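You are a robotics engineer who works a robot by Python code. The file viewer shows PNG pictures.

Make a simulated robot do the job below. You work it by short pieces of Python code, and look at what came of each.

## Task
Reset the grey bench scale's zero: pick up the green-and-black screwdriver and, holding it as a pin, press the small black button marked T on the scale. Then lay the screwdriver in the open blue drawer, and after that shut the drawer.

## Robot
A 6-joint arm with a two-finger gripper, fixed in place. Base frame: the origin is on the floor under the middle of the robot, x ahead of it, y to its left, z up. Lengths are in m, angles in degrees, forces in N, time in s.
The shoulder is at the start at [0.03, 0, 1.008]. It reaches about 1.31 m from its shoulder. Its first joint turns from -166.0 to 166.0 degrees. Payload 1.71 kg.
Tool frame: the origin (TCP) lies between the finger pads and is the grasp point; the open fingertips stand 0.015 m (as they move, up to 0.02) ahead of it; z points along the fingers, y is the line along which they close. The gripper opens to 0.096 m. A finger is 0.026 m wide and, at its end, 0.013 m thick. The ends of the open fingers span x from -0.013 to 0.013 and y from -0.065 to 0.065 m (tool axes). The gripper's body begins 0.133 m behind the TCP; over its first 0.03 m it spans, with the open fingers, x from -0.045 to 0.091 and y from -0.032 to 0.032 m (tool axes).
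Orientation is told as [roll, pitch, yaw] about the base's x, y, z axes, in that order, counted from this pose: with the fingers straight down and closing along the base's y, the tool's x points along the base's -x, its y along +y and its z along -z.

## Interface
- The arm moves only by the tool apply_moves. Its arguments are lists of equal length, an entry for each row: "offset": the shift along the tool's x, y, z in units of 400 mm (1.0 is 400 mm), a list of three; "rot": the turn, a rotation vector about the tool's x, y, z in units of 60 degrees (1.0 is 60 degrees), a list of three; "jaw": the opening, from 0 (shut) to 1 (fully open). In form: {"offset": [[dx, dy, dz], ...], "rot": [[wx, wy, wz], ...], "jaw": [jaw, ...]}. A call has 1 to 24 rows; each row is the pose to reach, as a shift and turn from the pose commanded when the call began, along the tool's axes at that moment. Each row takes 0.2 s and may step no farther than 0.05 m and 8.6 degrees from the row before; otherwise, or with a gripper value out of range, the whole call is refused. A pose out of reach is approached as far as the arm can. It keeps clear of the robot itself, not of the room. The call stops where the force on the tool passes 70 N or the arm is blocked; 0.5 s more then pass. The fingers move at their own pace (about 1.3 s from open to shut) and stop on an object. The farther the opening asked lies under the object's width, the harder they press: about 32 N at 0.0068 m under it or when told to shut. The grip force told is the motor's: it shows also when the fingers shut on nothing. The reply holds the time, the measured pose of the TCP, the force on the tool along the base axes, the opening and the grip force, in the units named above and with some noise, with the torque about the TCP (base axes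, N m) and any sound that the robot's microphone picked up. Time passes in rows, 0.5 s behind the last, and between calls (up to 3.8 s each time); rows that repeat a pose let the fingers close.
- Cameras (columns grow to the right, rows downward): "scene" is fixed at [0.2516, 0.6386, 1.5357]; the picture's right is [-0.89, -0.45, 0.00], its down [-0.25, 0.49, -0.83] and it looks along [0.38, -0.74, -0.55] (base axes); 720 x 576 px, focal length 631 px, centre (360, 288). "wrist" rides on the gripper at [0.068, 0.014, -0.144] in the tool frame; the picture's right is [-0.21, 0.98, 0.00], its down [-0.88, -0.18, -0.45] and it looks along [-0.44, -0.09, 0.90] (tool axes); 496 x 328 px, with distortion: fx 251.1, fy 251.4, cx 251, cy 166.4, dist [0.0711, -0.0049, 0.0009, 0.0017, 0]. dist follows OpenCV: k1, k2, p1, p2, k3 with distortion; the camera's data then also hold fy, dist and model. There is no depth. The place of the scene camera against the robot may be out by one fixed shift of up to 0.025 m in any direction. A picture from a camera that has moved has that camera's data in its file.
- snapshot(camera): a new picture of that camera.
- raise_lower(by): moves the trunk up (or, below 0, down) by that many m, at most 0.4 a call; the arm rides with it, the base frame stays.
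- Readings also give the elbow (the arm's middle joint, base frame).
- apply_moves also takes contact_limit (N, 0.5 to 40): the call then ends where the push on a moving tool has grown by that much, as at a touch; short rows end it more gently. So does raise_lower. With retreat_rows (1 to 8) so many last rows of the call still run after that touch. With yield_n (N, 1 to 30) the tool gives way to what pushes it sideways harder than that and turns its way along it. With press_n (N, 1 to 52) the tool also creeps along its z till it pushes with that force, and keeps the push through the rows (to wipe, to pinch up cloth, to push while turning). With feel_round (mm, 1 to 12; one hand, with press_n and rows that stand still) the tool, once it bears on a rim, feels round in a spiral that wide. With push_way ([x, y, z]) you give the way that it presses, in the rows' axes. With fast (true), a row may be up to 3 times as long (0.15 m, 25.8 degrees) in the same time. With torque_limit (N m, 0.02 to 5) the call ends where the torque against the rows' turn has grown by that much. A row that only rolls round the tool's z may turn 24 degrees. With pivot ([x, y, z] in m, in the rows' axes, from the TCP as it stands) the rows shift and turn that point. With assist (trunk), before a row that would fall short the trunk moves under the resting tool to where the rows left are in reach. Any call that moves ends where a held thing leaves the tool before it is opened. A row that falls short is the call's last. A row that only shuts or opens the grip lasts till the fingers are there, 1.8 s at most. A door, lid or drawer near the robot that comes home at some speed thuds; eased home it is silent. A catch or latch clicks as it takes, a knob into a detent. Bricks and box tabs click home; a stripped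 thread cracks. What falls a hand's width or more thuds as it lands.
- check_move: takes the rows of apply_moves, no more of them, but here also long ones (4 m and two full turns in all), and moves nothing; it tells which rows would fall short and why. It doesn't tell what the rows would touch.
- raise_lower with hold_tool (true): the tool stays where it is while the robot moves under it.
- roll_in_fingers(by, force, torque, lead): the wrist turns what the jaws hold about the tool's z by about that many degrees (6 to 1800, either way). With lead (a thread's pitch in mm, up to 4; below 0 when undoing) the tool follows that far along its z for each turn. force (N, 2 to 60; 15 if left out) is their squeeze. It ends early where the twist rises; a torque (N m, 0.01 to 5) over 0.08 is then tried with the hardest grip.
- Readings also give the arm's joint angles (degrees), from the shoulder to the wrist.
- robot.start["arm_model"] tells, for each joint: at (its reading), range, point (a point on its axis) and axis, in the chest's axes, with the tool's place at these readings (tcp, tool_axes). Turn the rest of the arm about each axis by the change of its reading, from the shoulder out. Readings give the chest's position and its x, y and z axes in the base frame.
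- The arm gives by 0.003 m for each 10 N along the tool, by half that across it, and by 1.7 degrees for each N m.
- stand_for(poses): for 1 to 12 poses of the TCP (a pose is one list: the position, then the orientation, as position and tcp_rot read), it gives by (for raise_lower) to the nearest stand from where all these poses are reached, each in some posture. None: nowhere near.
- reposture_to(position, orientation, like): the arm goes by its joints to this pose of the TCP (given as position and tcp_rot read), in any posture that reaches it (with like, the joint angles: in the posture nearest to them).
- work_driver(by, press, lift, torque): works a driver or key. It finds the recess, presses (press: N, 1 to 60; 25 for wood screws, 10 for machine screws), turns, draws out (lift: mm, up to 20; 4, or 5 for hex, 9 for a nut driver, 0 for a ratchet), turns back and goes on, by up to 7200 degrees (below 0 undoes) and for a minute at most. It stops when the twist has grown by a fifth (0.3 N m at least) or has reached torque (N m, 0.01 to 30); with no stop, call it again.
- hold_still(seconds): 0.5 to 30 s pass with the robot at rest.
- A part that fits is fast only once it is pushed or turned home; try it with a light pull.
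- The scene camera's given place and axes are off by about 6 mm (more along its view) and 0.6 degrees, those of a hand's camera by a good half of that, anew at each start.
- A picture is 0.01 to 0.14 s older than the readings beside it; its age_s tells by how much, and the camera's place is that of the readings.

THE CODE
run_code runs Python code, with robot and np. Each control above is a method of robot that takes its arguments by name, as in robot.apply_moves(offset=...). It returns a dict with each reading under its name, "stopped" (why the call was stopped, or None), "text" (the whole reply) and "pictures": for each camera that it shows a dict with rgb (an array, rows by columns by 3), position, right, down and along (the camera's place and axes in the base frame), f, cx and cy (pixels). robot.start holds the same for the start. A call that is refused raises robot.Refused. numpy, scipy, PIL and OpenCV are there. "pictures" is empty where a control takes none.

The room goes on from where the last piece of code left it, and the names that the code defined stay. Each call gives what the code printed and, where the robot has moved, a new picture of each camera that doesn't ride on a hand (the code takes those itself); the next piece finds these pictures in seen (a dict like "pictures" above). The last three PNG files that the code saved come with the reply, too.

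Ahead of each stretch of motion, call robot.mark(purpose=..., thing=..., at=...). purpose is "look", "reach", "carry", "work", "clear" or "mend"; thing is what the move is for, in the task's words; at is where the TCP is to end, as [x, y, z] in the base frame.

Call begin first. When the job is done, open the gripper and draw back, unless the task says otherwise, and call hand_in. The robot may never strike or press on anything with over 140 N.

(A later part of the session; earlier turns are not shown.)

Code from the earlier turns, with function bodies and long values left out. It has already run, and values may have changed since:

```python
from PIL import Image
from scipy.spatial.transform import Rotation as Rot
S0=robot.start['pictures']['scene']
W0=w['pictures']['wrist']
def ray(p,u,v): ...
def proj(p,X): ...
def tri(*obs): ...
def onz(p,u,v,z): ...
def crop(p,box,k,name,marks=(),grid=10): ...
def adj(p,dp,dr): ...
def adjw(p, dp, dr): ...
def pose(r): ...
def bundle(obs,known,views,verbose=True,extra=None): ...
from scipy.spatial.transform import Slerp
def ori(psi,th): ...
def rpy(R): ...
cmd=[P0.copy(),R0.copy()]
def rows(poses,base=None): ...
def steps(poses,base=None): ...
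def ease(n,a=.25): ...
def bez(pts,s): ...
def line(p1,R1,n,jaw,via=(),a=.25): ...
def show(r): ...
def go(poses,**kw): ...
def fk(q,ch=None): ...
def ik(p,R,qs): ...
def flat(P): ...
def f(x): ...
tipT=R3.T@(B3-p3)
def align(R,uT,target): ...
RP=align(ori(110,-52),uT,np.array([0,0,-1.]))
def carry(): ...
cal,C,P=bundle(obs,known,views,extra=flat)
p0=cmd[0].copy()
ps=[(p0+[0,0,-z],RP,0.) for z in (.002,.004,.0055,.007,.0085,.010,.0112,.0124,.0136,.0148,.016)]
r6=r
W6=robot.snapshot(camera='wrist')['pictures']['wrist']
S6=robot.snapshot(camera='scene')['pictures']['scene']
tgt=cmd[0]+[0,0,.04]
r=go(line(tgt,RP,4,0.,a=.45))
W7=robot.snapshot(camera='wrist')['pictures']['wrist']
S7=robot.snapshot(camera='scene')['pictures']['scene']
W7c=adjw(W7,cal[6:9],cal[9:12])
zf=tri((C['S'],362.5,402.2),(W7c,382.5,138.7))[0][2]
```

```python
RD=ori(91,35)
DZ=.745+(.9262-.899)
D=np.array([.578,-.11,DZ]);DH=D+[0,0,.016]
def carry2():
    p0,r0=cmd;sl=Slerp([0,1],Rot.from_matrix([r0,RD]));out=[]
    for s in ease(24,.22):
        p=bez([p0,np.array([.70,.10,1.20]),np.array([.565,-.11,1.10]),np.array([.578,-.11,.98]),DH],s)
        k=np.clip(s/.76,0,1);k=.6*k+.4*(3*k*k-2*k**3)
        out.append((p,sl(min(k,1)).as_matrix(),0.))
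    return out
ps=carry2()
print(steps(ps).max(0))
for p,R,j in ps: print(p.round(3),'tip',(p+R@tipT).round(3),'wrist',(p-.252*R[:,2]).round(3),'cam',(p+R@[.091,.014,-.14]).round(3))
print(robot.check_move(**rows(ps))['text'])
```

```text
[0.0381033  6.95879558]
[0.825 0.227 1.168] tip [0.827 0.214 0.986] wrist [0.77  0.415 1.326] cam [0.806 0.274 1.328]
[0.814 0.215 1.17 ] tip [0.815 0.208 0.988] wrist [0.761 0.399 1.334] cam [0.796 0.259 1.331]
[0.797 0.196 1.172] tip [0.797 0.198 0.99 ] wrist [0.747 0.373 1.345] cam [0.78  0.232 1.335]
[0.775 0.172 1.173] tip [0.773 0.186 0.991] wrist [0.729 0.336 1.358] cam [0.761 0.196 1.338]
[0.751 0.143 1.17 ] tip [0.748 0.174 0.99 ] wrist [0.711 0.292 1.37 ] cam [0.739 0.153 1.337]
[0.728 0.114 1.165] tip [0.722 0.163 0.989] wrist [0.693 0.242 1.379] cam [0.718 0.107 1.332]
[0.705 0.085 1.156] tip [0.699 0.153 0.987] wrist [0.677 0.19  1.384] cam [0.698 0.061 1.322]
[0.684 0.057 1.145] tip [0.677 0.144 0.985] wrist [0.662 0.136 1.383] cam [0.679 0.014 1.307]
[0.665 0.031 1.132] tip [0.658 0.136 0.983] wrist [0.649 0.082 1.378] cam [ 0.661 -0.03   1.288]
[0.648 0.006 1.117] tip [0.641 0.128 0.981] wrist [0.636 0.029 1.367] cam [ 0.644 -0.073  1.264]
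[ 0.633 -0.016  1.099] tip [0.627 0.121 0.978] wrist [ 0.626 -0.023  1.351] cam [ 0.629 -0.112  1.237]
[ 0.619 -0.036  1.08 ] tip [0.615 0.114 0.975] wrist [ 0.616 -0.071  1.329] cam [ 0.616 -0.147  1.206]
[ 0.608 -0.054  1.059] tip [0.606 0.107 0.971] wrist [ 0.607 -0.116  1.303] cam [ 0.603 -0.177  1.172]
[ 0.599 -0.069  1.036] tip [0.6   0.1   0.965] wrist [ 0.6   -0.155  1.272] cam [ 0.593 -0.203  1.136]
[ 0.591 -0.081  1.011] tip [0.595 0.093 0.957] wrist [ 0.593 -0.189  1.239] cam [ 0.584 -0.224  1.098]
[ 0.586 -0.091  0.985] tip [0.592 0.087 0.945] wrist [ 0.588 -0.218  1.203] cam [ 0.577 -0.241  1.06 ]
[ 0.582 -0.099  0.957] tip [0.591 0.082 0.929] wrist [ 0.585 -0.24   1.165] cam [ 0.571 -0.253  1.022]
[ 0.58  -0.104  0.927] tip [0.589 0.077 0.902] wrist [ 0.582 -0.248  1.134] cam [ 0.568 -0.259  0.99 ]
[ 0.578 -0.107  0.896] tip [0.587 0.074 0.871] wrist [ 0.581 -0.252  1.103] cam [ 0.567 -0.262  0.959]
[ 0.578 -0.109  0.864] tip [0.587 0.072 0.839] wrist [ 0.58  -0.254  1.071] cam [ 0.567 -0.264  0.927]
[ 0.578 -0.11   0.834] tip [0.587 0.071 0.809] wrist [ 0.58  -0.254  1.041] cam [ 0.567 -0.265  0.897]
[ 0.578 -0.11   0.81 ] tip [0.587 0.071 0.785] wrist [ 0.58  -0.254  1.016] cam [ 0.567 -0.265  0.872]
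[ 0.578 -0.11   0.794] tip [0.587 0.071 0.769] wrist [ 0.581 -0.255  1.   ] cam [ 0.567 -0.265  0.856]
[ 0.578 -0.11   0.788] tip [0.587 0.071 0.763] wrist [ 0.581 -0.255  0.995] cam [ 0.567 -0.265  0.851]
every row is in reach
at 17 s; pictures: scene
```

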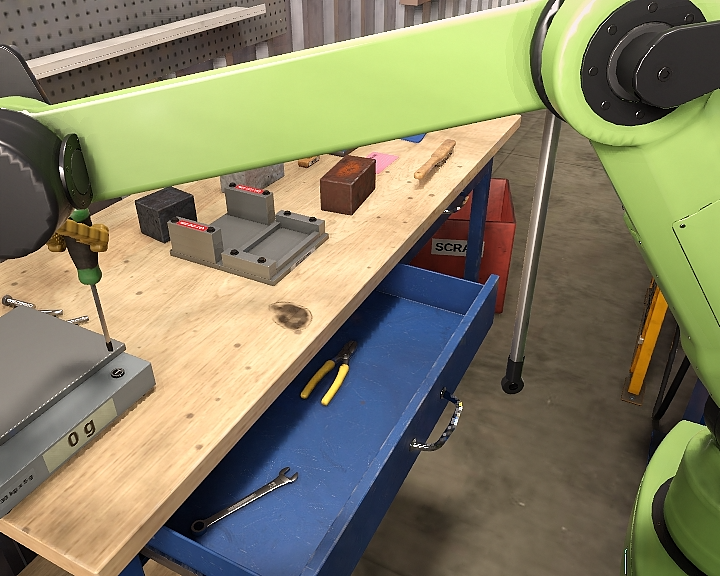

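```python
robot.mark(purpose='carry',thing='screwdriver into the open blue drawer',at=D.tolist())
r=go(ps);r8=r
W8=robot.snapshot(camera='wrist')['pictures']['wrist']
S8=robot.snapshot(camera='scene')['pictures']['scene']
crop(W8,(0,0,496,328),3,'a.png',grid=20)
crop(S8,(270,300,470,520),5,'b.png',grid=20)
```

```text
err mm [-0.5  0.2 -0.3] deg [-0.    0.16  0.11]
t: 22.0
position: [0.5775, -0.1098, 0.7879]
tcp_rot: [0.2, -35.0, 91.0]
wrist_force: [0.5, -0.3, -1.3]
moment: [-0.04, 0.01, -0.01]
gripper_width: 0.0334
grip_force: 32.2
joint angles: [25.3, 35.1, 0.0, 153.4, 32.3, 104.2, -112.5]
elbow: [0.289, -0.1243, 1.4202]
joints allow a turn about the tool's z of: [280.0, -60.0]
trunk travel left (down, up): [-0.175, 0.215]
chest position: [0.0154, -0.0006, 1.0084]
chest axes: [[0.9999, 0.0, -0.0158], [0.0, 1.0, 0.0001], [0.0158, -0.0001, 0.9999]]
at 22 s; pictures: scene, a.png, b.png
```

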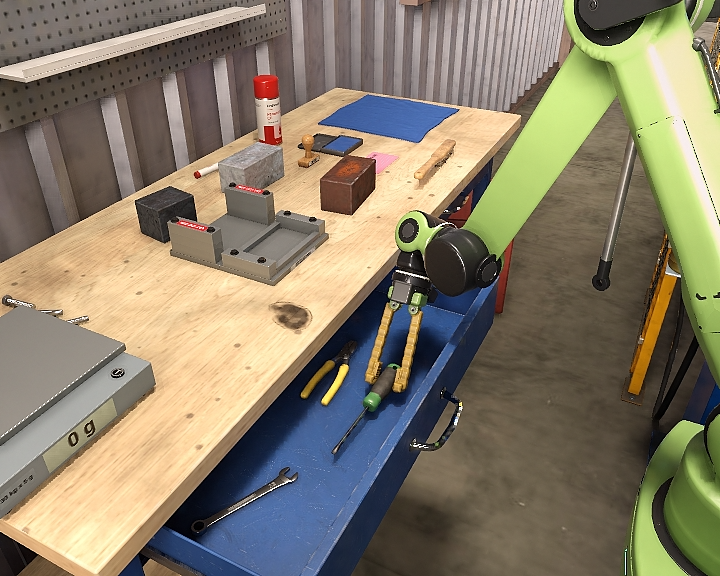

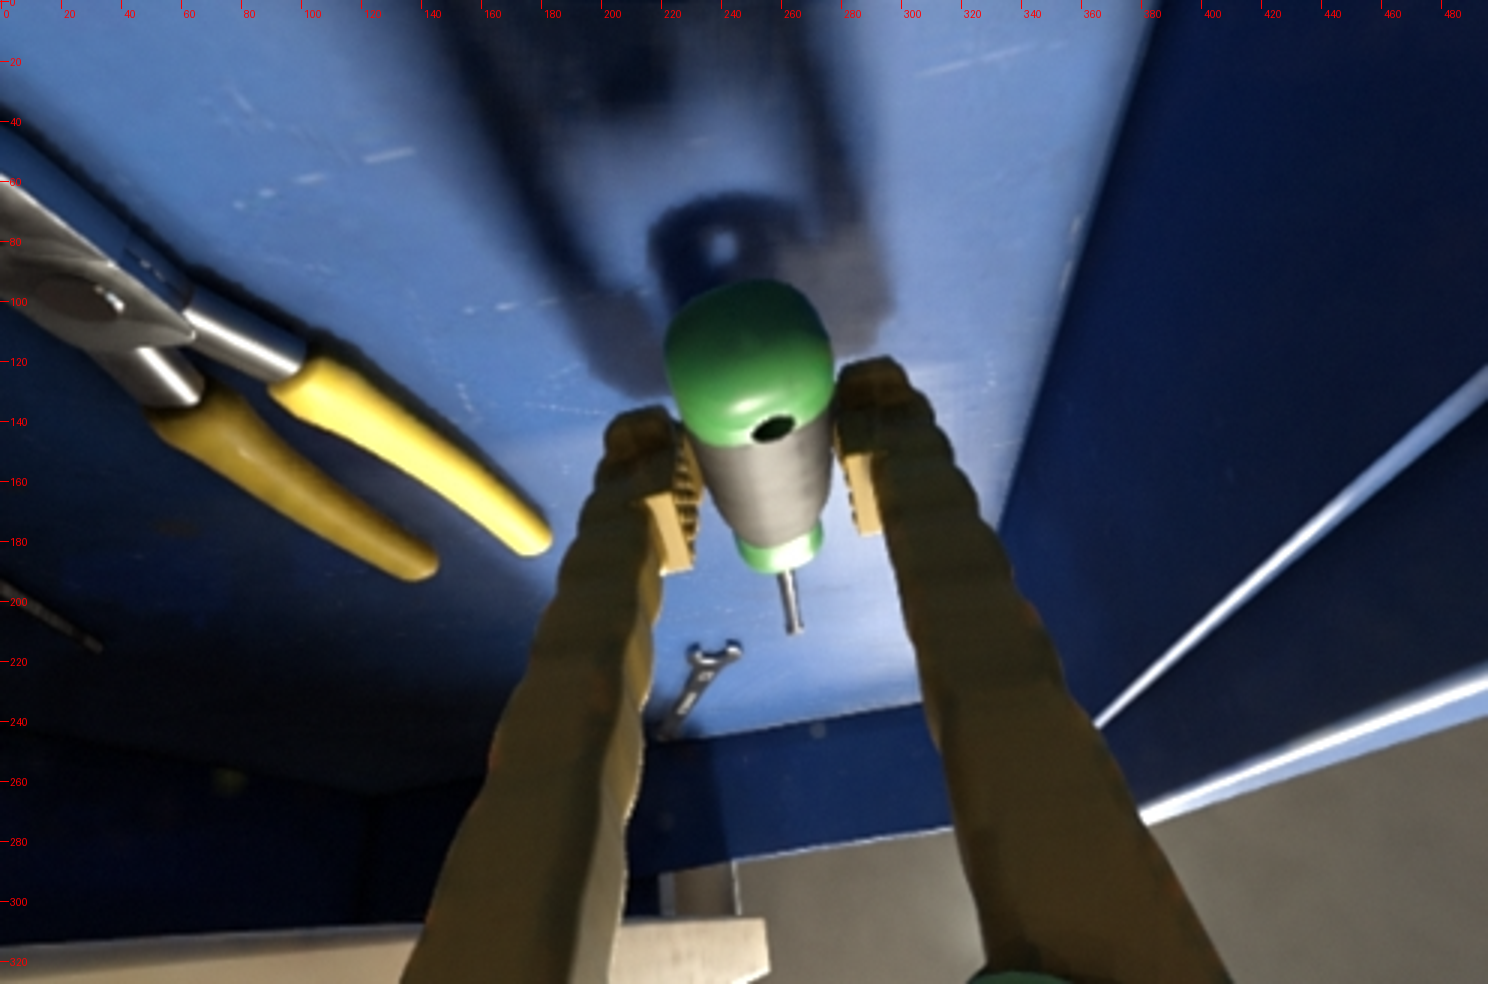

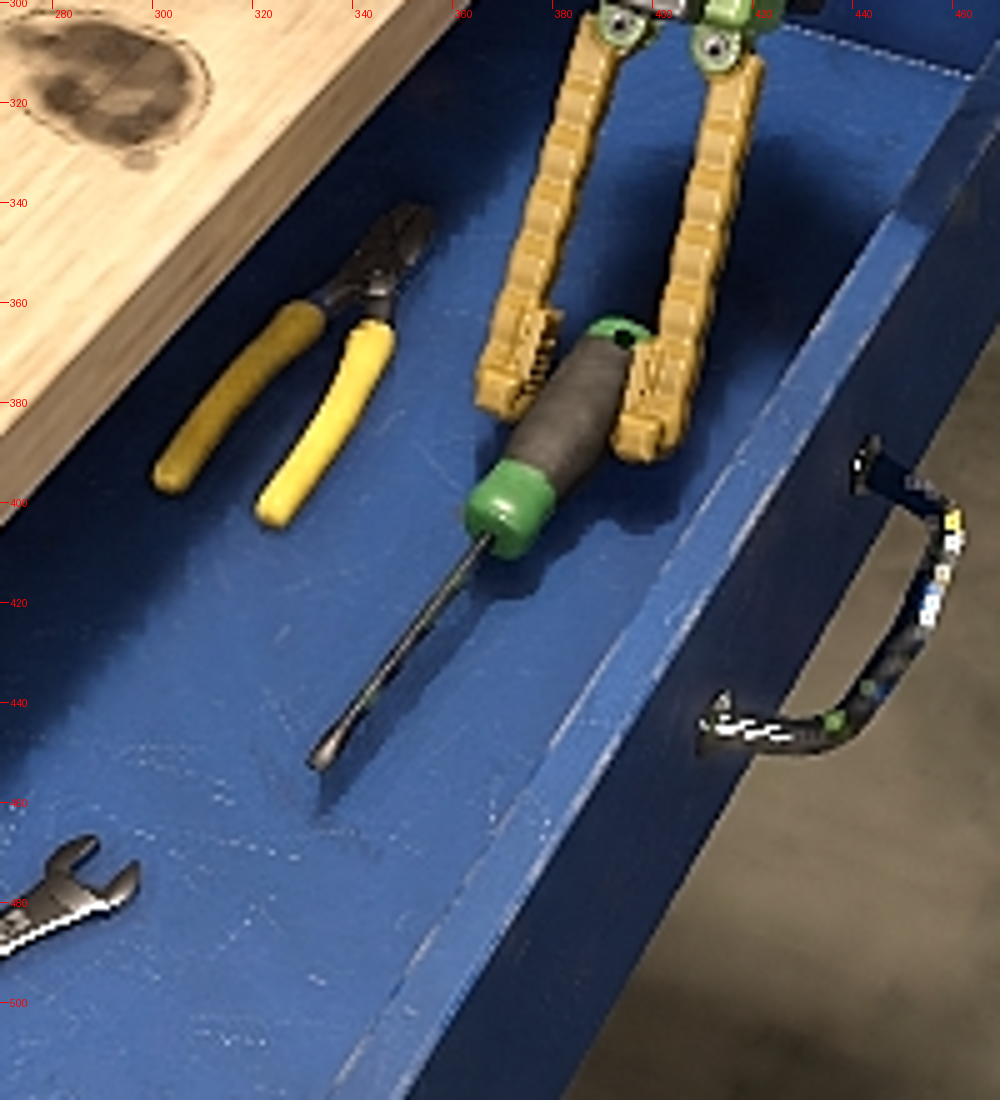

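```python
p0=cmd[0].copy()
robot.mark(purpose='carry',thing='lay the screwdriver on the drawer floor',at=D.tolist())
ps=[(p0+[0,0,-z],RD,0.) for z in (.004,.008,.011,.0135,.0155,.0175,.0195,.0215,.0235,.0255)]
r=go(ps,contact_limit=4);r9=r
W9=robot.snapshot(camera='wrist')['pictures']['wrist']
crop(W9,(130,60,380,300),4,'a.png',grid=20)
```

```text
t: 23.9
position: [0.5787, -0.1091, 0.7733]
tcp_rot: [0.2, -35.0, 91.0]
wrist_force: [0.4, -0.1, 0.1]
moment: [0.01, -0.03, -0.01]
gripper_width: 0.0334
grip_force: 32.7
joint angles: [25.3, 36.9, 0.0, 155.1, 32.3, 104.2, -112.5]
elbow: [0.3044, -0.1281, 1.4067]
joints allow a turn about the tool's z of: [280.0, -60.0]
trunk travel left (down, up): [-0.175, 0.215]
chest position: [0.0153, -0.0005, 1.0084]
chest axes: [[0.9999, 0.0, -0.0158], [0.0, 1.0, 0.0], [0.0158, 0.0, 0.9999]]
stopped in row 7: the force on the tool changed by as much as was asked; the commanded pose now lies on the row's line, as far along as the tool got
at 24 s; pictures: scene, a.png
```

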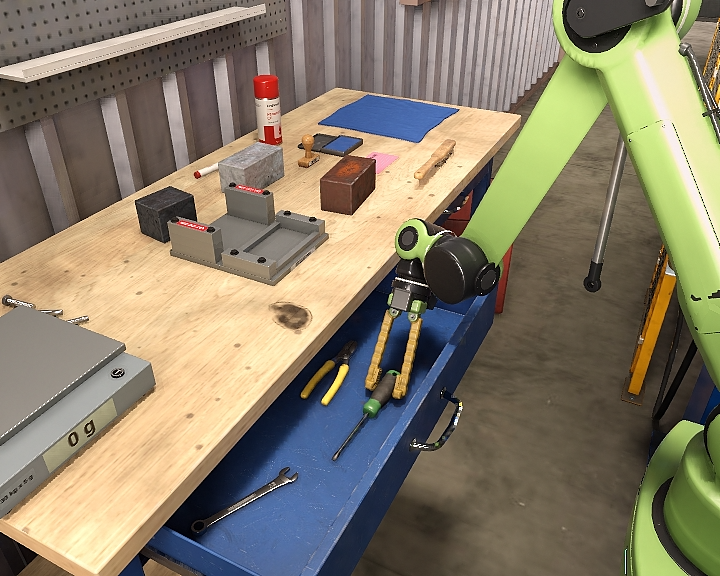

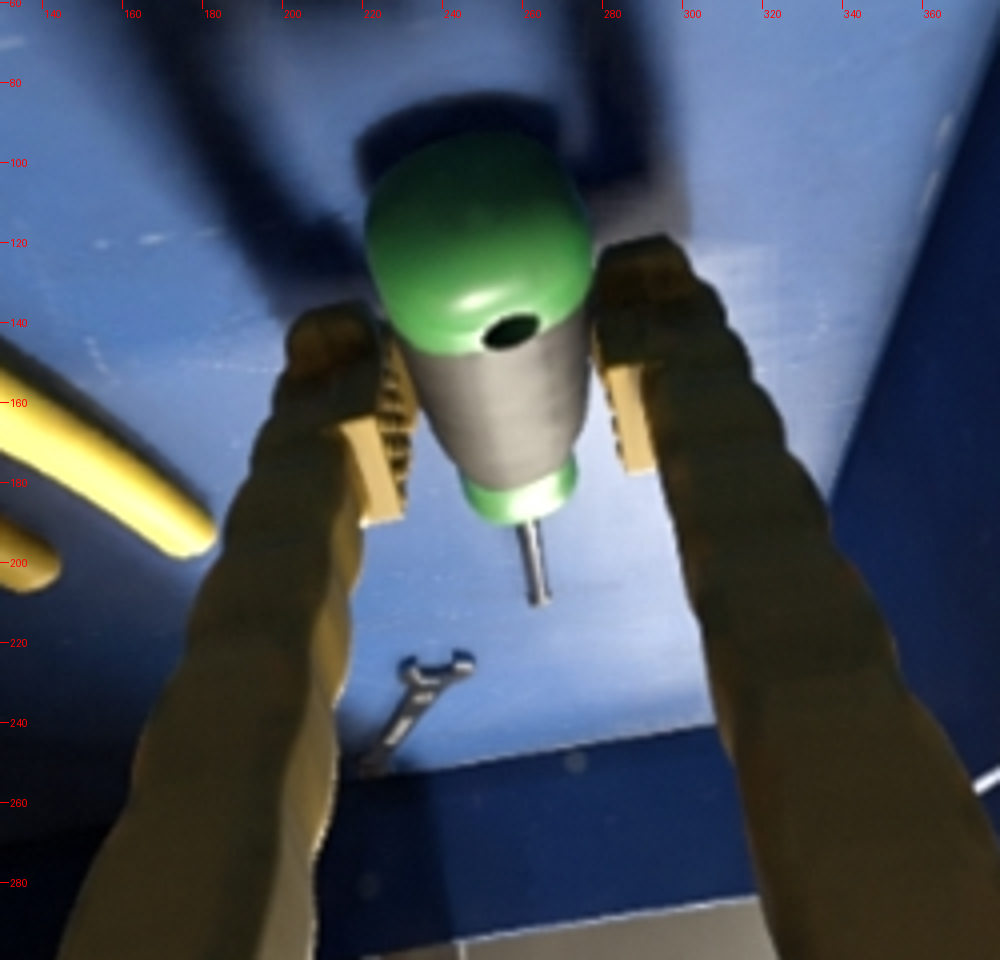

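```python
cmd[0]=np.array([p0[0],p0[1],r9['position'][2]]);cmd[1]=RD.copy()
print('2nd handle near foot',tri((C['S'],442.5,210),(C['W0'],102,211)))
print('2nd handle mid',tri((C['S'],460,205),(C['W0'],78,208.5)))
# lower edge of the shut neighbour front, bottom z like this drawer's
bot=None
o,d=ray(C['S'],492.5,321.5);bot=o+d*(.477-o[0])/d[0];print('this front bottom corner',bot)
for uv in[(410,262),(440,227),(470,190.5)]: print('2nd front bottom edge',onz(C['S'],*uv,bot[2]).round(3))
for uv in[(140,548.5),(208,472),(380,280)]:
    o,d=ray(C['S'],*uv);print('bench underside',(o+d*(.671-o[0])/d[0]).round(3))
for psi,th in[(0,45),(15,45),(25,45),(25,55),(35,50),(0,35)]:
    R=ori(psi,th)
    seq=[(cmd[0]+[0,-.02,.12],RD,.6),(np.array([.50,-.15,.92]),ori((psi+91)/2,(35+th)/2),0),(np.array([.435,-.15,.88]),R,0),(np.array([.435,-.15,.80]),R,0),(np.array([.70,-.15,.80]),R,0)]
    print(psi,th,robot.check_move(**rows(seq))['text'])
```

```text
2nd handle near foot (array([ 0.71706932, -0.74850942,  0.78632127]), [0.0036, 0.0036])
2nd handle mid (array([ 0.69309828, -0.8062572 ,  0.78265662]), [0.0, 0.0])
this front bottom corner [ 0.477      -0.40497215  0.74199561]
2nd front bottom edge [ 0.722 -0.545  0.742]
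2nd front bottom edge [ 0.721 -0.741  0.742]
2nd front bottom edge [ 0.724 -0.989  0.742]
bench underside [0.671 0.373 0.869]
bench underside [0.671 0.249 0.869]
bench underside [ 0.671 -0.269  0.866]
0 45 would fall short: row 4, 5 (row 4: joint 3 at its end (1 is at the shoulder); short by 0.074 m and 0.0 degrees; another posture of the arm reaches the last pose; with assist the robot looks for a place from which the rows are in reach)
15 45 would fall short: row 4, 5 (row 4: joint 3 at its end (1 is at the shoulder); short by 0.07 m and 0.0 degrees; another posture of the arm reaches the last pose; with assist the robot looks for a place from which the rows are in reach)
25 45 would fall short: row 4, 5 (row 4: joint 3 at its end (1 is at the shoulder); short by 0.064 m and 0.0 degrees; another posture of the arm reaches the last pose; with assist the robot looks for a place from which the rows are in reach)
25 55 would fall short: row 3, 4, 5 (row 3: joint 3 at its end (1 is at the shoulder); short by 0.013 m and 6.0 degrees; another posture of the arm reaches the last pose; with assist the robot looks for a place from which the rows are in reach)
35 50 would fall short: row 4, 5 (row 4: joint 3 at its end (1 is at the shoulder); short by 0.072 m and 0.0 degrees; another posture of the arm reaches the last pose; with assist the robot looks for a place from which the rows are in reach)
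0 35 would fall short: row 4, 5 (row 4: joint 3 at its end (1 is at the shoulder); short by 0.041 m and 0.0 degrees; another posture of the arm reaches the last pose; with assist the robot looks for a place from which the rows are in reach)
at 24 s; pictures: scene
```

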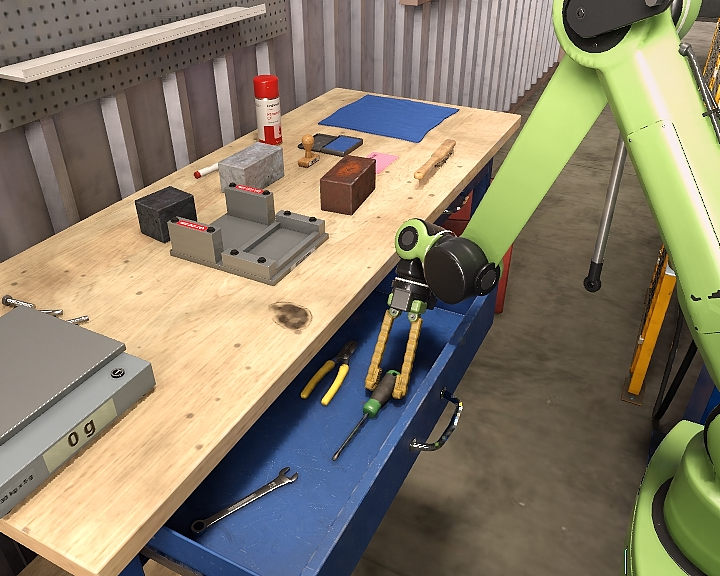

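```python
for psi,th,y in[(0,50,-.15),(15,50,-.15),(20,50,-.16),(20,55,-.16),(25,55,-.18),(10,45,-.15)]:
    R=ori(psi,th)
    L=[[.435,y,.90],[.435,y,.795],[.55,y,.795],[.70,y,.795]]
    print(psi,th,y,robot.stand_for(poses=[p+list(rpy(R)) for p in L])['text'])
    # same arm shape as after lowering the trunk by h: test the poses h higher
    for h in(.10,.13):
        seq=[(cmd[0]+[0,-.02,.12],RD,.6),(np.array([.50,y,.94]),ori((psi+91)/2,(35+th)/2),0),(np.array([.435,y,.795+h]),R,0),(np.array([.70,y,.795+h]),R,0)]
        print('   ',h,robot.check_move(**rows(seq))['text'][:120])
```

```text
0 50 -0.15 by: None
    0.1 every row is in reach
    0.13 every row is in reach
15 50 -0.15 by: None
    0.1 every row is in reach
    0.13 every row is in reach
20 50 -0.16 by: None
    0.1 every row is in reach
    0.13 every row is in reach
20 55 -0.16 by: None
    0.1 would fall short: row 3 (row 3: joint 3 at its end (1 is at the shoulder); short by 0.005 m and 2.0 degrees; another pos
    0.13 every row is in reach
25 55 -0.18 by: -0.1
    0.1 every row is in reach
    0.13 every row is in reach
10 45 -0.15 by: None
    0.1 every row is in reach
    0.13 every row is in reach
at 24 s; pictures: scene
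```

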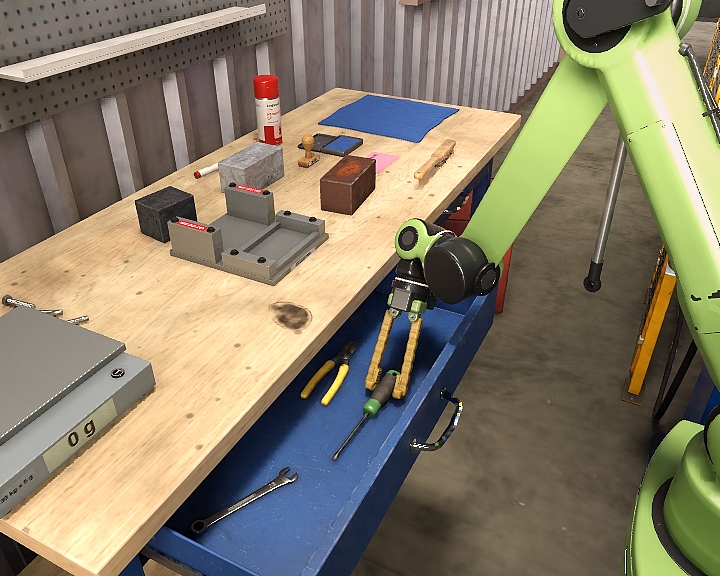

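```python
RS=ori(18,51);UP=np.array([.432,-.175,.92])
def out_path():
    p0,r0=cmd;sl=Slerp([0,1],Rot.from_matrix([r0,RS]));out=[]
    for s in ease(17,.25):
        p=bez([p0,p0+[0,-.015,.14],np.array([.55,-.16,.97]),UP],s)
        k=np.clip((s-.12)/.88,0,1)
        out.append((p,sl(min(k,1)).as_matrix(),.6 if s<.3 else 0.))
    return out
ps=out_path()
print(steps(ps).max(0))
for p,R,j in ps: print(p.round(3),j,'wrist',(p-.252*R[:,2]).round(3),'cam',(p+R@[.091,.014,-.14]).round(3))
ck=robot.check_move(**rows(ps))['text'];print(ck)
if 'every row' in ck and steps(ps).max(0)[1]<8.5:
    robot.mark(purpose='clear',thing='let go of the screwdriver in the drawer',at=cmd[0].tolist())
    r=go([(cmd[0].copy(),RD,.6)])
    W10=robot.snapshot(camera='wrist')['pictures']['wrist']
    crop(W10,(130,60,380,300),3,'a.png',grid=20)
    if r['gripper_width']>.05:
        robot.mark(purpose='reach',thing='front of the blue drawer',at=[.432,-.175,.787])
        r=go(ps)
        W11=robot.snapshot(camera='wrist')['pictures']['wrist']
        crop(W11,(0,0,496,328),2,'b.png',grid=20)
```

```text
[0.02430578 6.08381561]
[ 0.578 -0.111  0.779] 0.6 wrist [ 0.581 -0.255  0.985] cam [ 0.567 -0.266  0.841]
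[ 0.578 -0.112  0.794] 0.6 wrist [ 0.58  -0.257  1.   ] cam [ 0.566 -0.268  0.856]
[ 0.577 -0.116  0.816] 0.6 wrist [ 0.579 -0.26   1.022] cam [ 0.566 -0.271  0.878]
[ 0.575 -0.12   0.84 ] 0.6 wrist [ 0.563 -0.267  1.044] cam [ 0.55  -0.274  0.899]
[ 0.572 -0.124  0.862] 0.6 wrist [ 0.542 -0.274  1.063] cam [ 0.531 -0.277  0.918]
[ 0.567 -0.129  0.881] 0.0 wrist [ 0.519 -0.278  1.079] cam [ 0.51  -0.278  0.934]
[ 0.561 -0.134  0.898] 0.0 wrist [ 0.495 -0.282  1.092] cam [ 0.488 -0.277  0.947]
[ 0.554 -0.14   0.912] 0.0 wrist [ 0.47  -0.283  1.102] cam [ 0.465 -0.275  0.957]
[ 0.544 -0.145  0.923] 0.0 wrist [ 0.443 -0.283  1.109] cam [ 0.442 -0.271  0.964]
[ 0.533 -0.151  0.931] 0.0 wrist [ 0.416 -0.28   1.112] cam [ 0.418 -0.266  0.968]
[ 0.52  -0.156  0.936] 0.0 wrist [ 0.387 -0.276  1.113] cam [ 0.392 -0.259  0.969]
[ 0.504 -0.161  0.938] 0.0 wrist [ 0.357 -0.27   1.111] cam [ 0.366 -0.251  0.967]
[ 0.486 -0.165  0.937] 0.0 wrist [ 0.326 -0.262  1.105] cam [ 0.34  -0.242  0.962]
[ 0.467 -0.169  0.932] 0.0 wrist [ 0.296 -0.253  1.097] cam [ 0.313 -0.231  0.955]
[ 0.449 -0.173  0.927] 0.0 wrist [ 0.269 -0.244  1.088] cam [ 0.29  -0.222  0.946]
[ 0.437 -0.174  0.922] 0.0 wrist [ 0.252 -0.238  1.081] cam [ 0.275 -0.215  0.94 ]
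[ 0.432 -0.175  0.92 ] 0.0 wrist [ 0.246 -0.236  1.079] cam [ 0.27  -0.213  0.937]
every row is in reach
err mm [0.6 0.6 0. ] deg [-0.    0.25  0.17]
t: 24.6
position: [0.5786, -0.1094, 0.7733]
tcp_rot: [0.3, -35.0, 91.0]
wrist_force: [-0.1, 0.2, -0.3]
mean force: [-0.47, -0.04, 0.13]
moment: [-0.02, 0.01, 0.03]
gripper_width: 0.0578
grip_force: 0.0
joint angles: [25.3, 36.9, 0.0, 155.1, 32.3, 104.3, -112.5]
elbow: [0.3044, -0.1281, 1.4067]
joints allow a turn about the tool's z of: [280.0, -60.0]
trunk travel left (down, up): [-0.175, 0.215]
chest position: [0.0153, -0.0005, 1.0084]
chest axes: [[0.9999, 0.0, -0.0157], [0.0, 1.0, 0.0], [0.0157, 0.0, 0.9999]]
err mm [ 0.7  0.3 -1.1] deg [-0.06 -0.02 -0.08]
t: 29.2
position: [0.4327, -0.1747, 0.9189]
tcp_rot: [-0.1, -51.0, 18.0]
wrist_force: [-0.4, 0.1, -0.3]
moment: [0.03, 0.01, 0.0]
gripper_width: 0.0
grip_force: 29.4
joint angles: [49.6, 3.6, 0.0, 157.3, 49.6, 72.4, -75.9]
elbow: [0.0459, -0.0233, 1.5077]
joints allow a turn about the tool's z of: [240.0, -90.0]
trunk travel left (down, up): [-0.175, 0.215]
chest position: [0.0151, -0.0006, 1.0084]
chest axes: [[0.9999, 0.0, -0.0156], [0.0, 1.0, 0.0001], [0.0156, -0.0001, 0.9999]]
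at 29 s; pictures: scene, a.png, b.png
```

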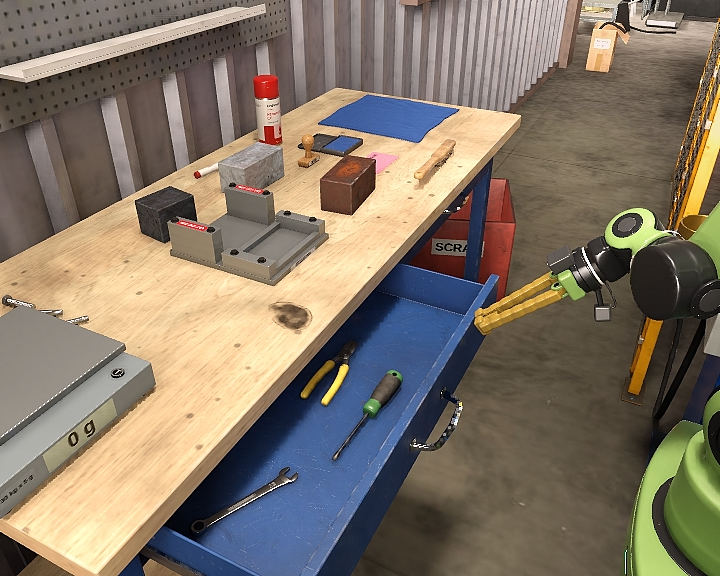

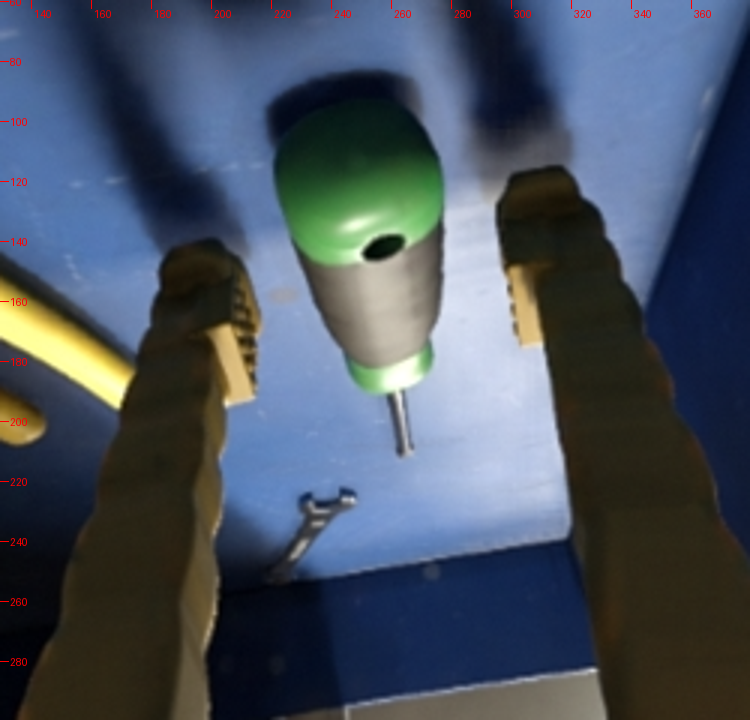

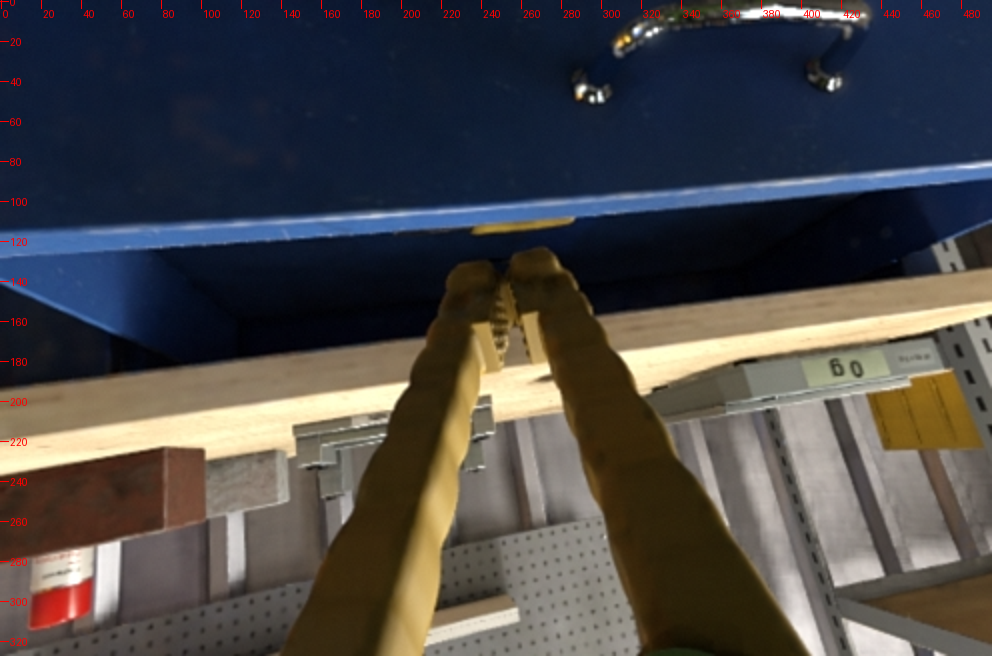

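```python
W11c=adjw(W11,cal[6:9],cal[9:12])
fR=tri((C['S'],442,392.5),(W11c,294.5,43));fL=tri((C['S'],412,444),(W11c,411,37));print(fR,fL)
fx=max((cmd[0]+RS@np.array([-.013,y,.02]))[0] for y in(-.015,.015));print('finger front',fx)
if min(fR[0][0],fL[0][0])-fx>.008:
    robot.mark(purpose='reach',thing='front of the blue drawer',at=[.432,-.175,.787])
    r=robot.raise_lower(by=-.132);print(r['text'])
    cmd[0]=cmd[0]+[0,0,-.132];print(np.array(r['position'])-cmd[0])
    W12=robot.snapshot(camera='wrist')['pictures']['wrist']
    crop(W12,(0,0,496,328),2,'b.png',grid=20)
    print(robot.check_move(**rows([(cmd[0]+[x,0,0],RS,0) for x in(.05,.1,.15,.2,.25,.29)]))['text'])
```

```text
(array([ 0.47732126, -0.10351587,  0.79657557]), [0.0004, 0.0004]) (array([0.47638611, 0.02438361, 0.79801907]), [0.0004, 0.0004])
finger front 0.4591981998944362
t: 31.3
position: [0.4334, -0.1751, 0.7868]
tcp_rot: [-0.1, -51.0, 18.0]
wrist_force: [0.5, -0.5, 0.0]
moment: [0.03, -0.01, -0.05]
gripper_width: 0.0
grip_force: 29.5
joint angles: [49.5, 3.7, 0.0, 157.2, 49.6, 72.3, -75.8]
elbow: [0.0511, -0.0267, 1.3771]
trunk travel left (down, up): [-0.043, 0.347]
chest position: [0.0145, -0.0009, 0.8762]
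chest axes: [[0.9999, 0.0, -0.0156], [0.0, 1.0, 0.0001], [0.0156, -0.0001, 0.9999]]
[ 0.0014 -0.0001 -0.0012]
every row is in reach
at 31 s; pictures: scene, b.png
```

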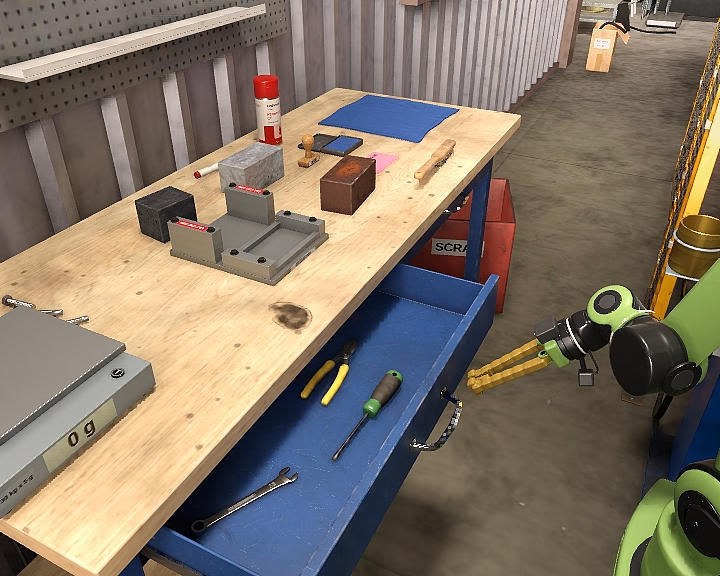

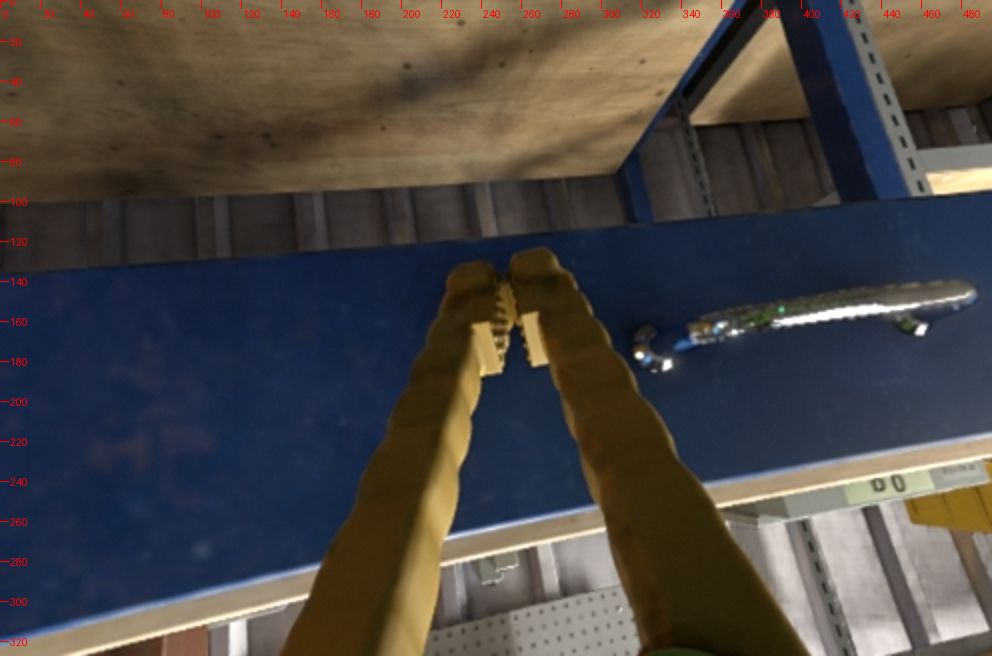

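```python
p0=cmd[0].copy()
st=np.array([4,6,6,6,7,9,11,13,15,15,15,15,15,15,15,14,13,11,9,7,5,4])/1000
xs=np.cumsum(st);print(xs[-1],p0[0]+xs[-1])
robot.mark(purpose='work',thing='push the blue drawer shut',at=[.695,-.175,.787])
r=go([(p0+[x,0,0],RS,0.) for x in xs]);r13=r
W13=robot.snapshot(camera='wrist')['pictures']['wrist']
S13=robot.snapshot(camera='scene')['pictures']['scene']
crop(W13,(0,0,496,328),2,'a.png',grid=20)
crop(S13,(280,180,520,440),4,'b.png',grid=20)
```

```text
0.2300000000000001 0.6620000000000001
err mm [-0.  -1.  -2.5] deg [ 0.03  0.11 -0.02]
t: 36.1
position: [0.662, -0.176, 0.7855]
tcp_rot: [0.1, -50.9, 17.9]
wrist_force: [-3.7, -0.9, -1.0]
moment: [0.01, 0.03, -0.02]
gripper_width: 0.0
grip_force: 29.5
joint angles: [28.7, 18.5, 0.0, 149.5, 42.6, 57.2, -59.8]
elbow: [0.1685, -0.0731, 1.3508]
joints allow a turn about the tool's z of: [230.0, -110.0]
trunk travel left (down, up): [-0.043, 0.347]
chest position: [0.0144, -0.0009, 0.8761]
chest axes: [[0.9999, 0.0, -0.0156], [0.0, 1.0, 0.0001], [0.0156, -0.0001, 0.9999]]
at 36 s; pictures: scene, a.png, b.png
```

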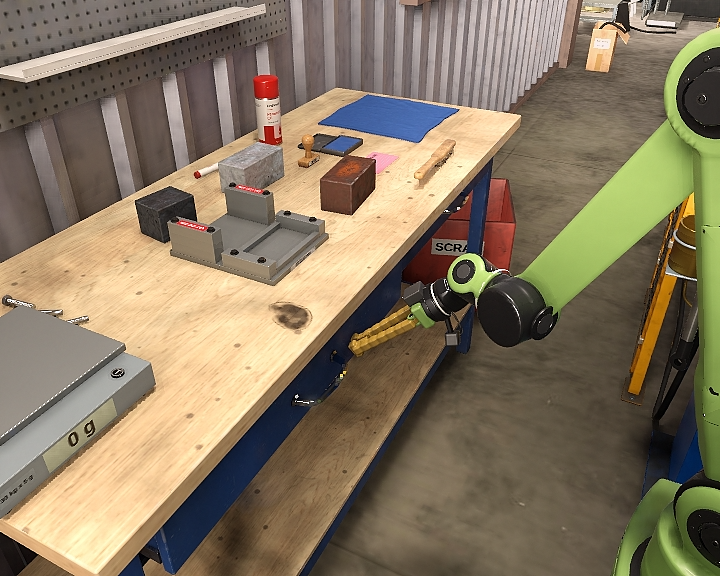

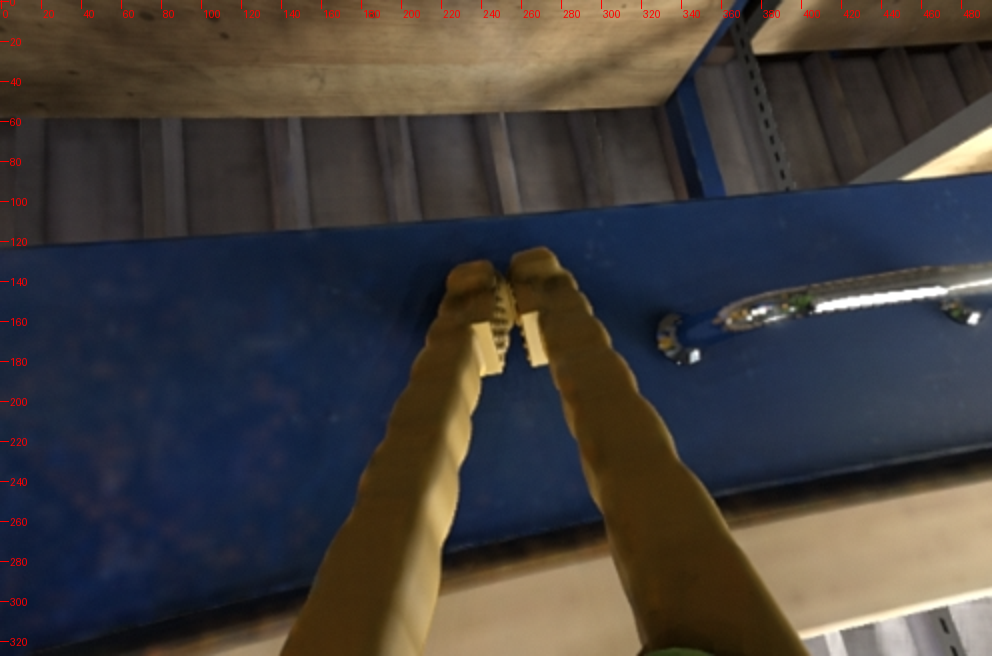

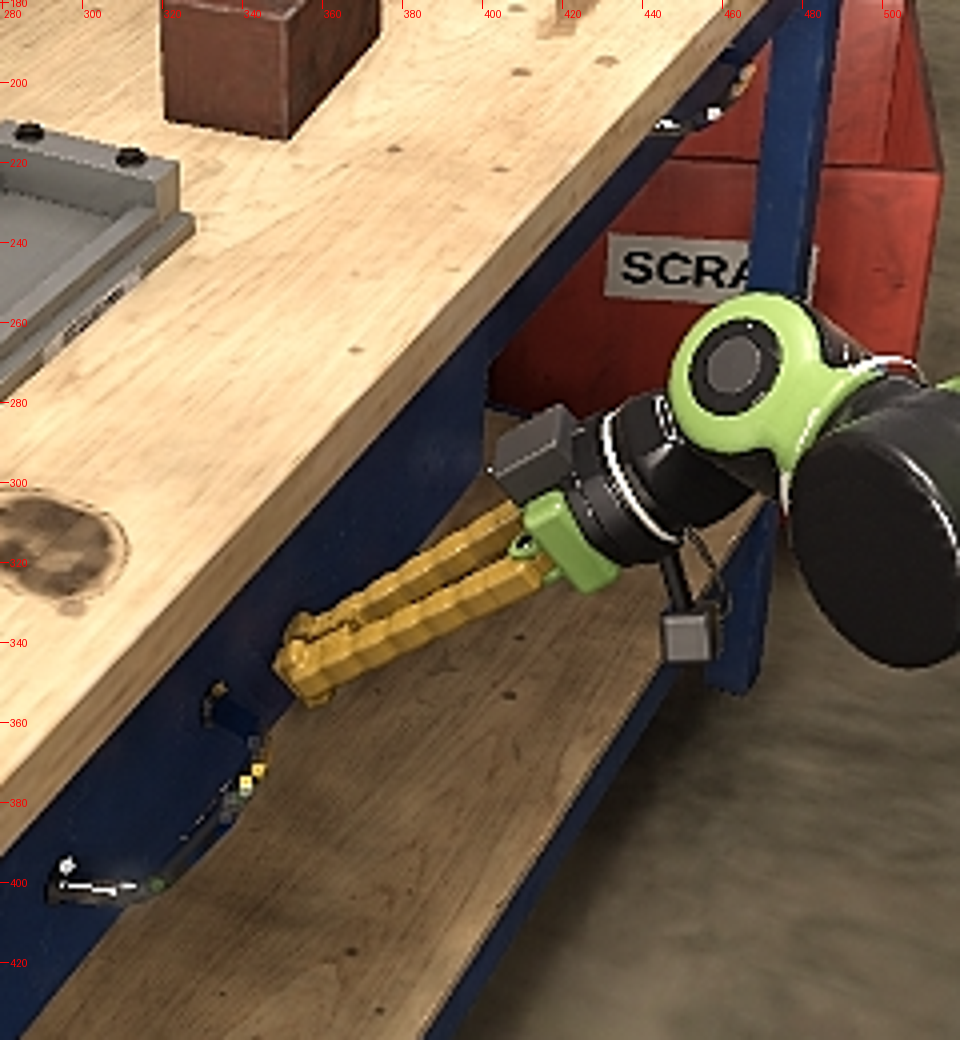

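```python
p0=cmd[0].copy()
xs=np.cumsum([4,5,5,4,4,3,3,2.5,2.5,2.5,2.5,2.5,2.5,2.5,2.5,2])/1000;print(xs[-1])
robot.mark(purpose='work',thing='ease the blue drawer home',at=[.697,-.175,.787])
r=go([(p0+[x,0,0],RS,0.) for x in xs],contact_limit=10);r14=r
W14=robot.snapshot(camera='wrist')['pictures']['wrist']
S14=robot.snapshot(camera='scene')['pictures']['scene']
crop(W14,(0,0,496,328),2,'a.png',grid=20)
crop(S14,(280,180,520,440),4,'b.png',grid=20)
crop(S14,(100,440,280,576),5,'c.png',grid=20)
```

```text
0.05
t: 39.8
position: [0.704, -0.1753, 0.7872]
tcp_rot: [0.1, -50.9, 17.9]
wrist_force: [-2.8, -1.3, 0.9]
moment: [0.05, 0.0, -0.03]
gripper_width: 0.0
grip_force: 29.3
joint angles: [26.5, 21.2, 0.0, 147.4, 41.5, 55.7, -57.9]
elbow: [0.1932, -0.0808, 1.3401]
joints allow a turn about the tool's z of: [230.0, -110.0]
trunk travel left (down, up): [-0.044, 0.346]
chest position: [0.0144, -0.0009, 0.8761]
chest axes: [[0.9999, 0.0, -0.0155], [0.0, 1.0, 0.0001], [0.0155, -0.0001, 0.9999]]
heard: click
stopped in row 16: the force on the tool changed by as much as was asked; the commanded pose now lies on the row's line, as far along as the tool got
at 40 s; pictures: scene, a.png, b.png, c.png
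```

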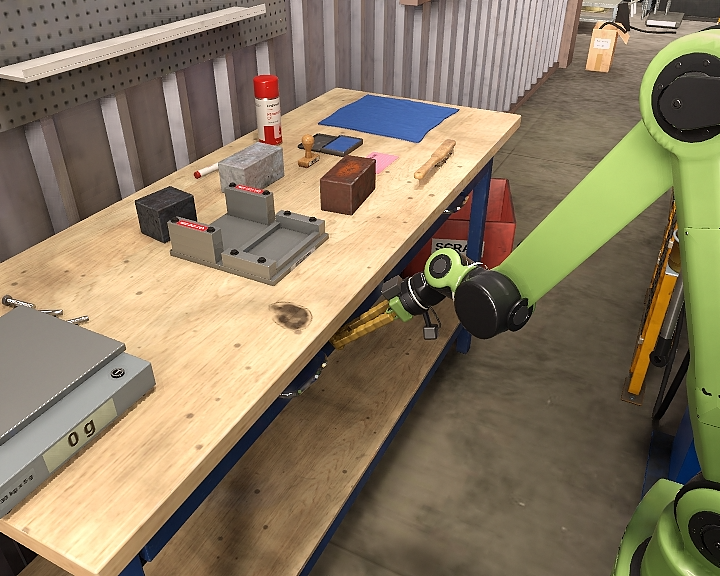

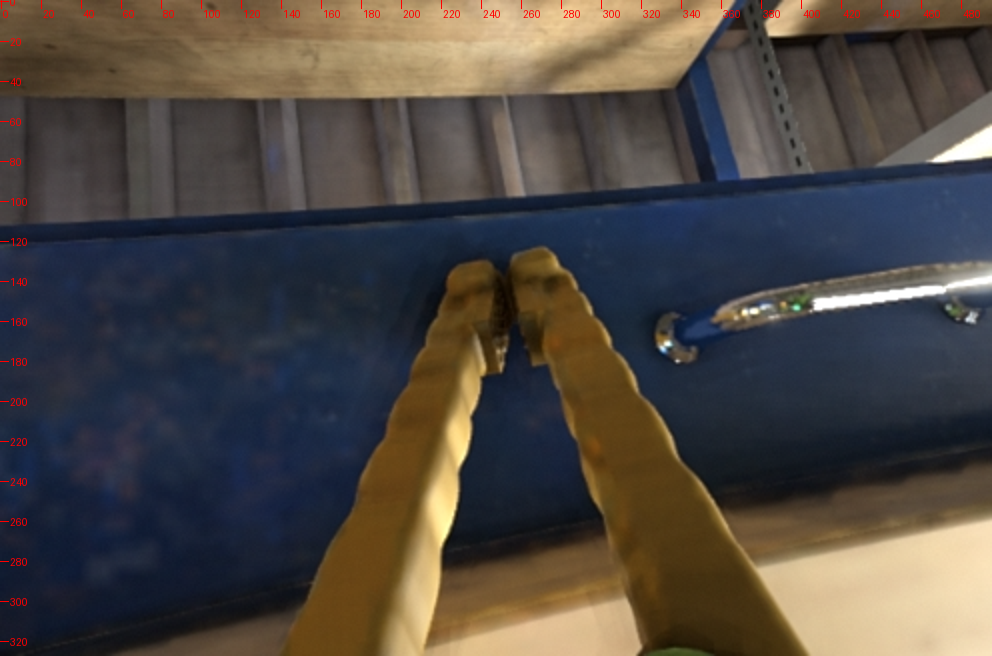

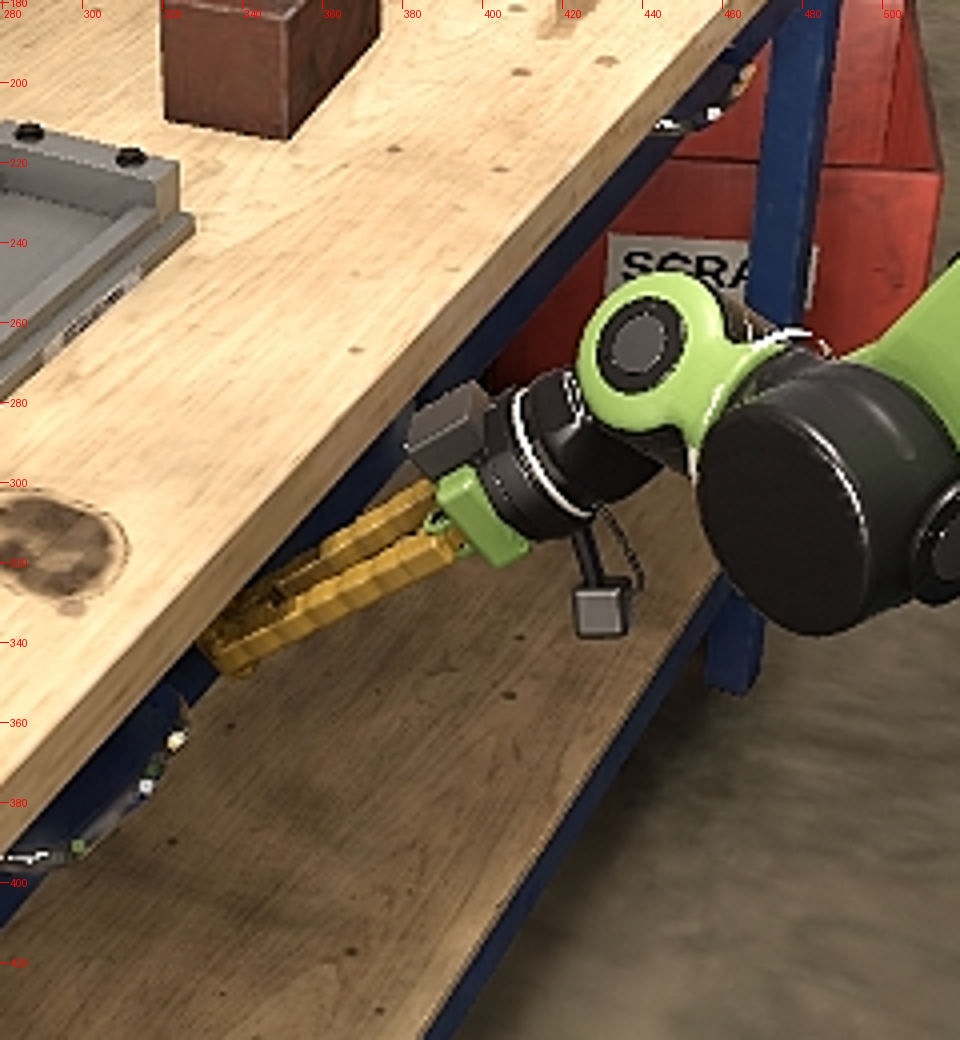

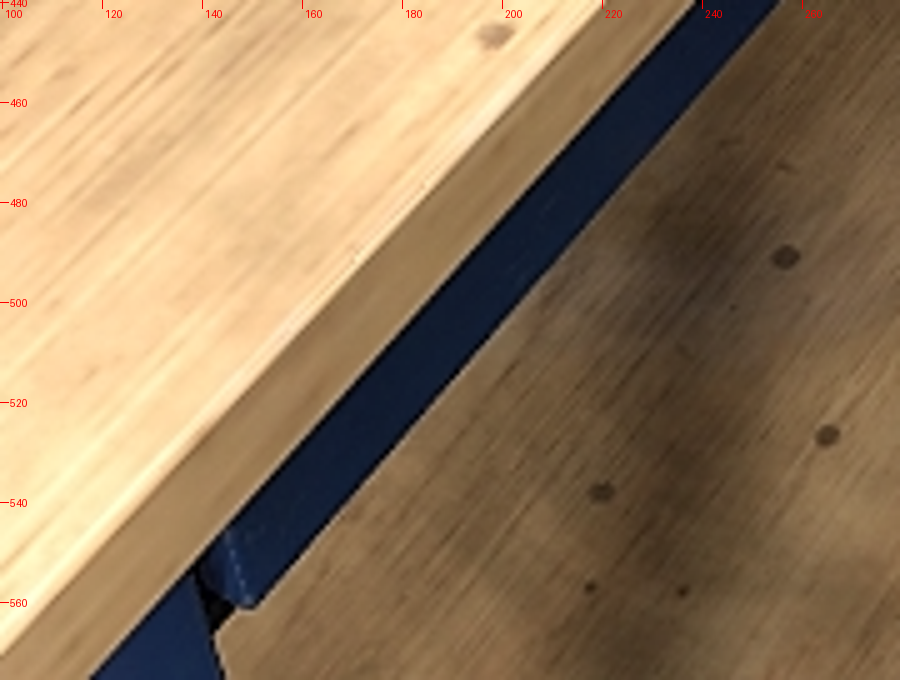

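```python
cmd[0]=np.array([r14['position'][0],p0[1],p0[2]]);cmd[1]=RS.copy()
END=np.array([.53,-.20,.93])
ps=line(END,RS,9,0.,via=[np.array([.57,-.185,.80])],a=.35)
ps=[(p,R,1.0 if p[0]<.655 else 0.) for p,R,j in ps]
ck=robot.check_move(**rows(ps))['text'];print(ck,steps(ps).max(0))
if 'every row' in ck:
    robot.mark(purpose='clear',thing='shut blue drawer',at=END.tolist())
    r=go(ps)
    W15=robot.snapshot(camera='wrist')['pictures']['wrist']
    S15=robot.snapshot(camera='scene')['pictures']['scene']
    crop(W15,(0,0,496,328),3,'a.png',grid=20)
    crop(S15,(120,160,520,576),3,'b.png',grid=20)
    Image.fromarray(np.abs(S15['rgb'].astype(int)-S0['rgb']).clip(0,85).astype(np.uint8)*3).save('c.png')
```

```text
would fall short: row 9 (row 9: the arm would meet the robot's body; short by 0.004 m and 0.0 degrees; the last pose is in reach with the trunk moved by 0.05 m; with assist the robot looks for a place from which the rows are in reach) [3.44186565e-02 3.50070202e-15]
at 40 s; pictures: scene
```

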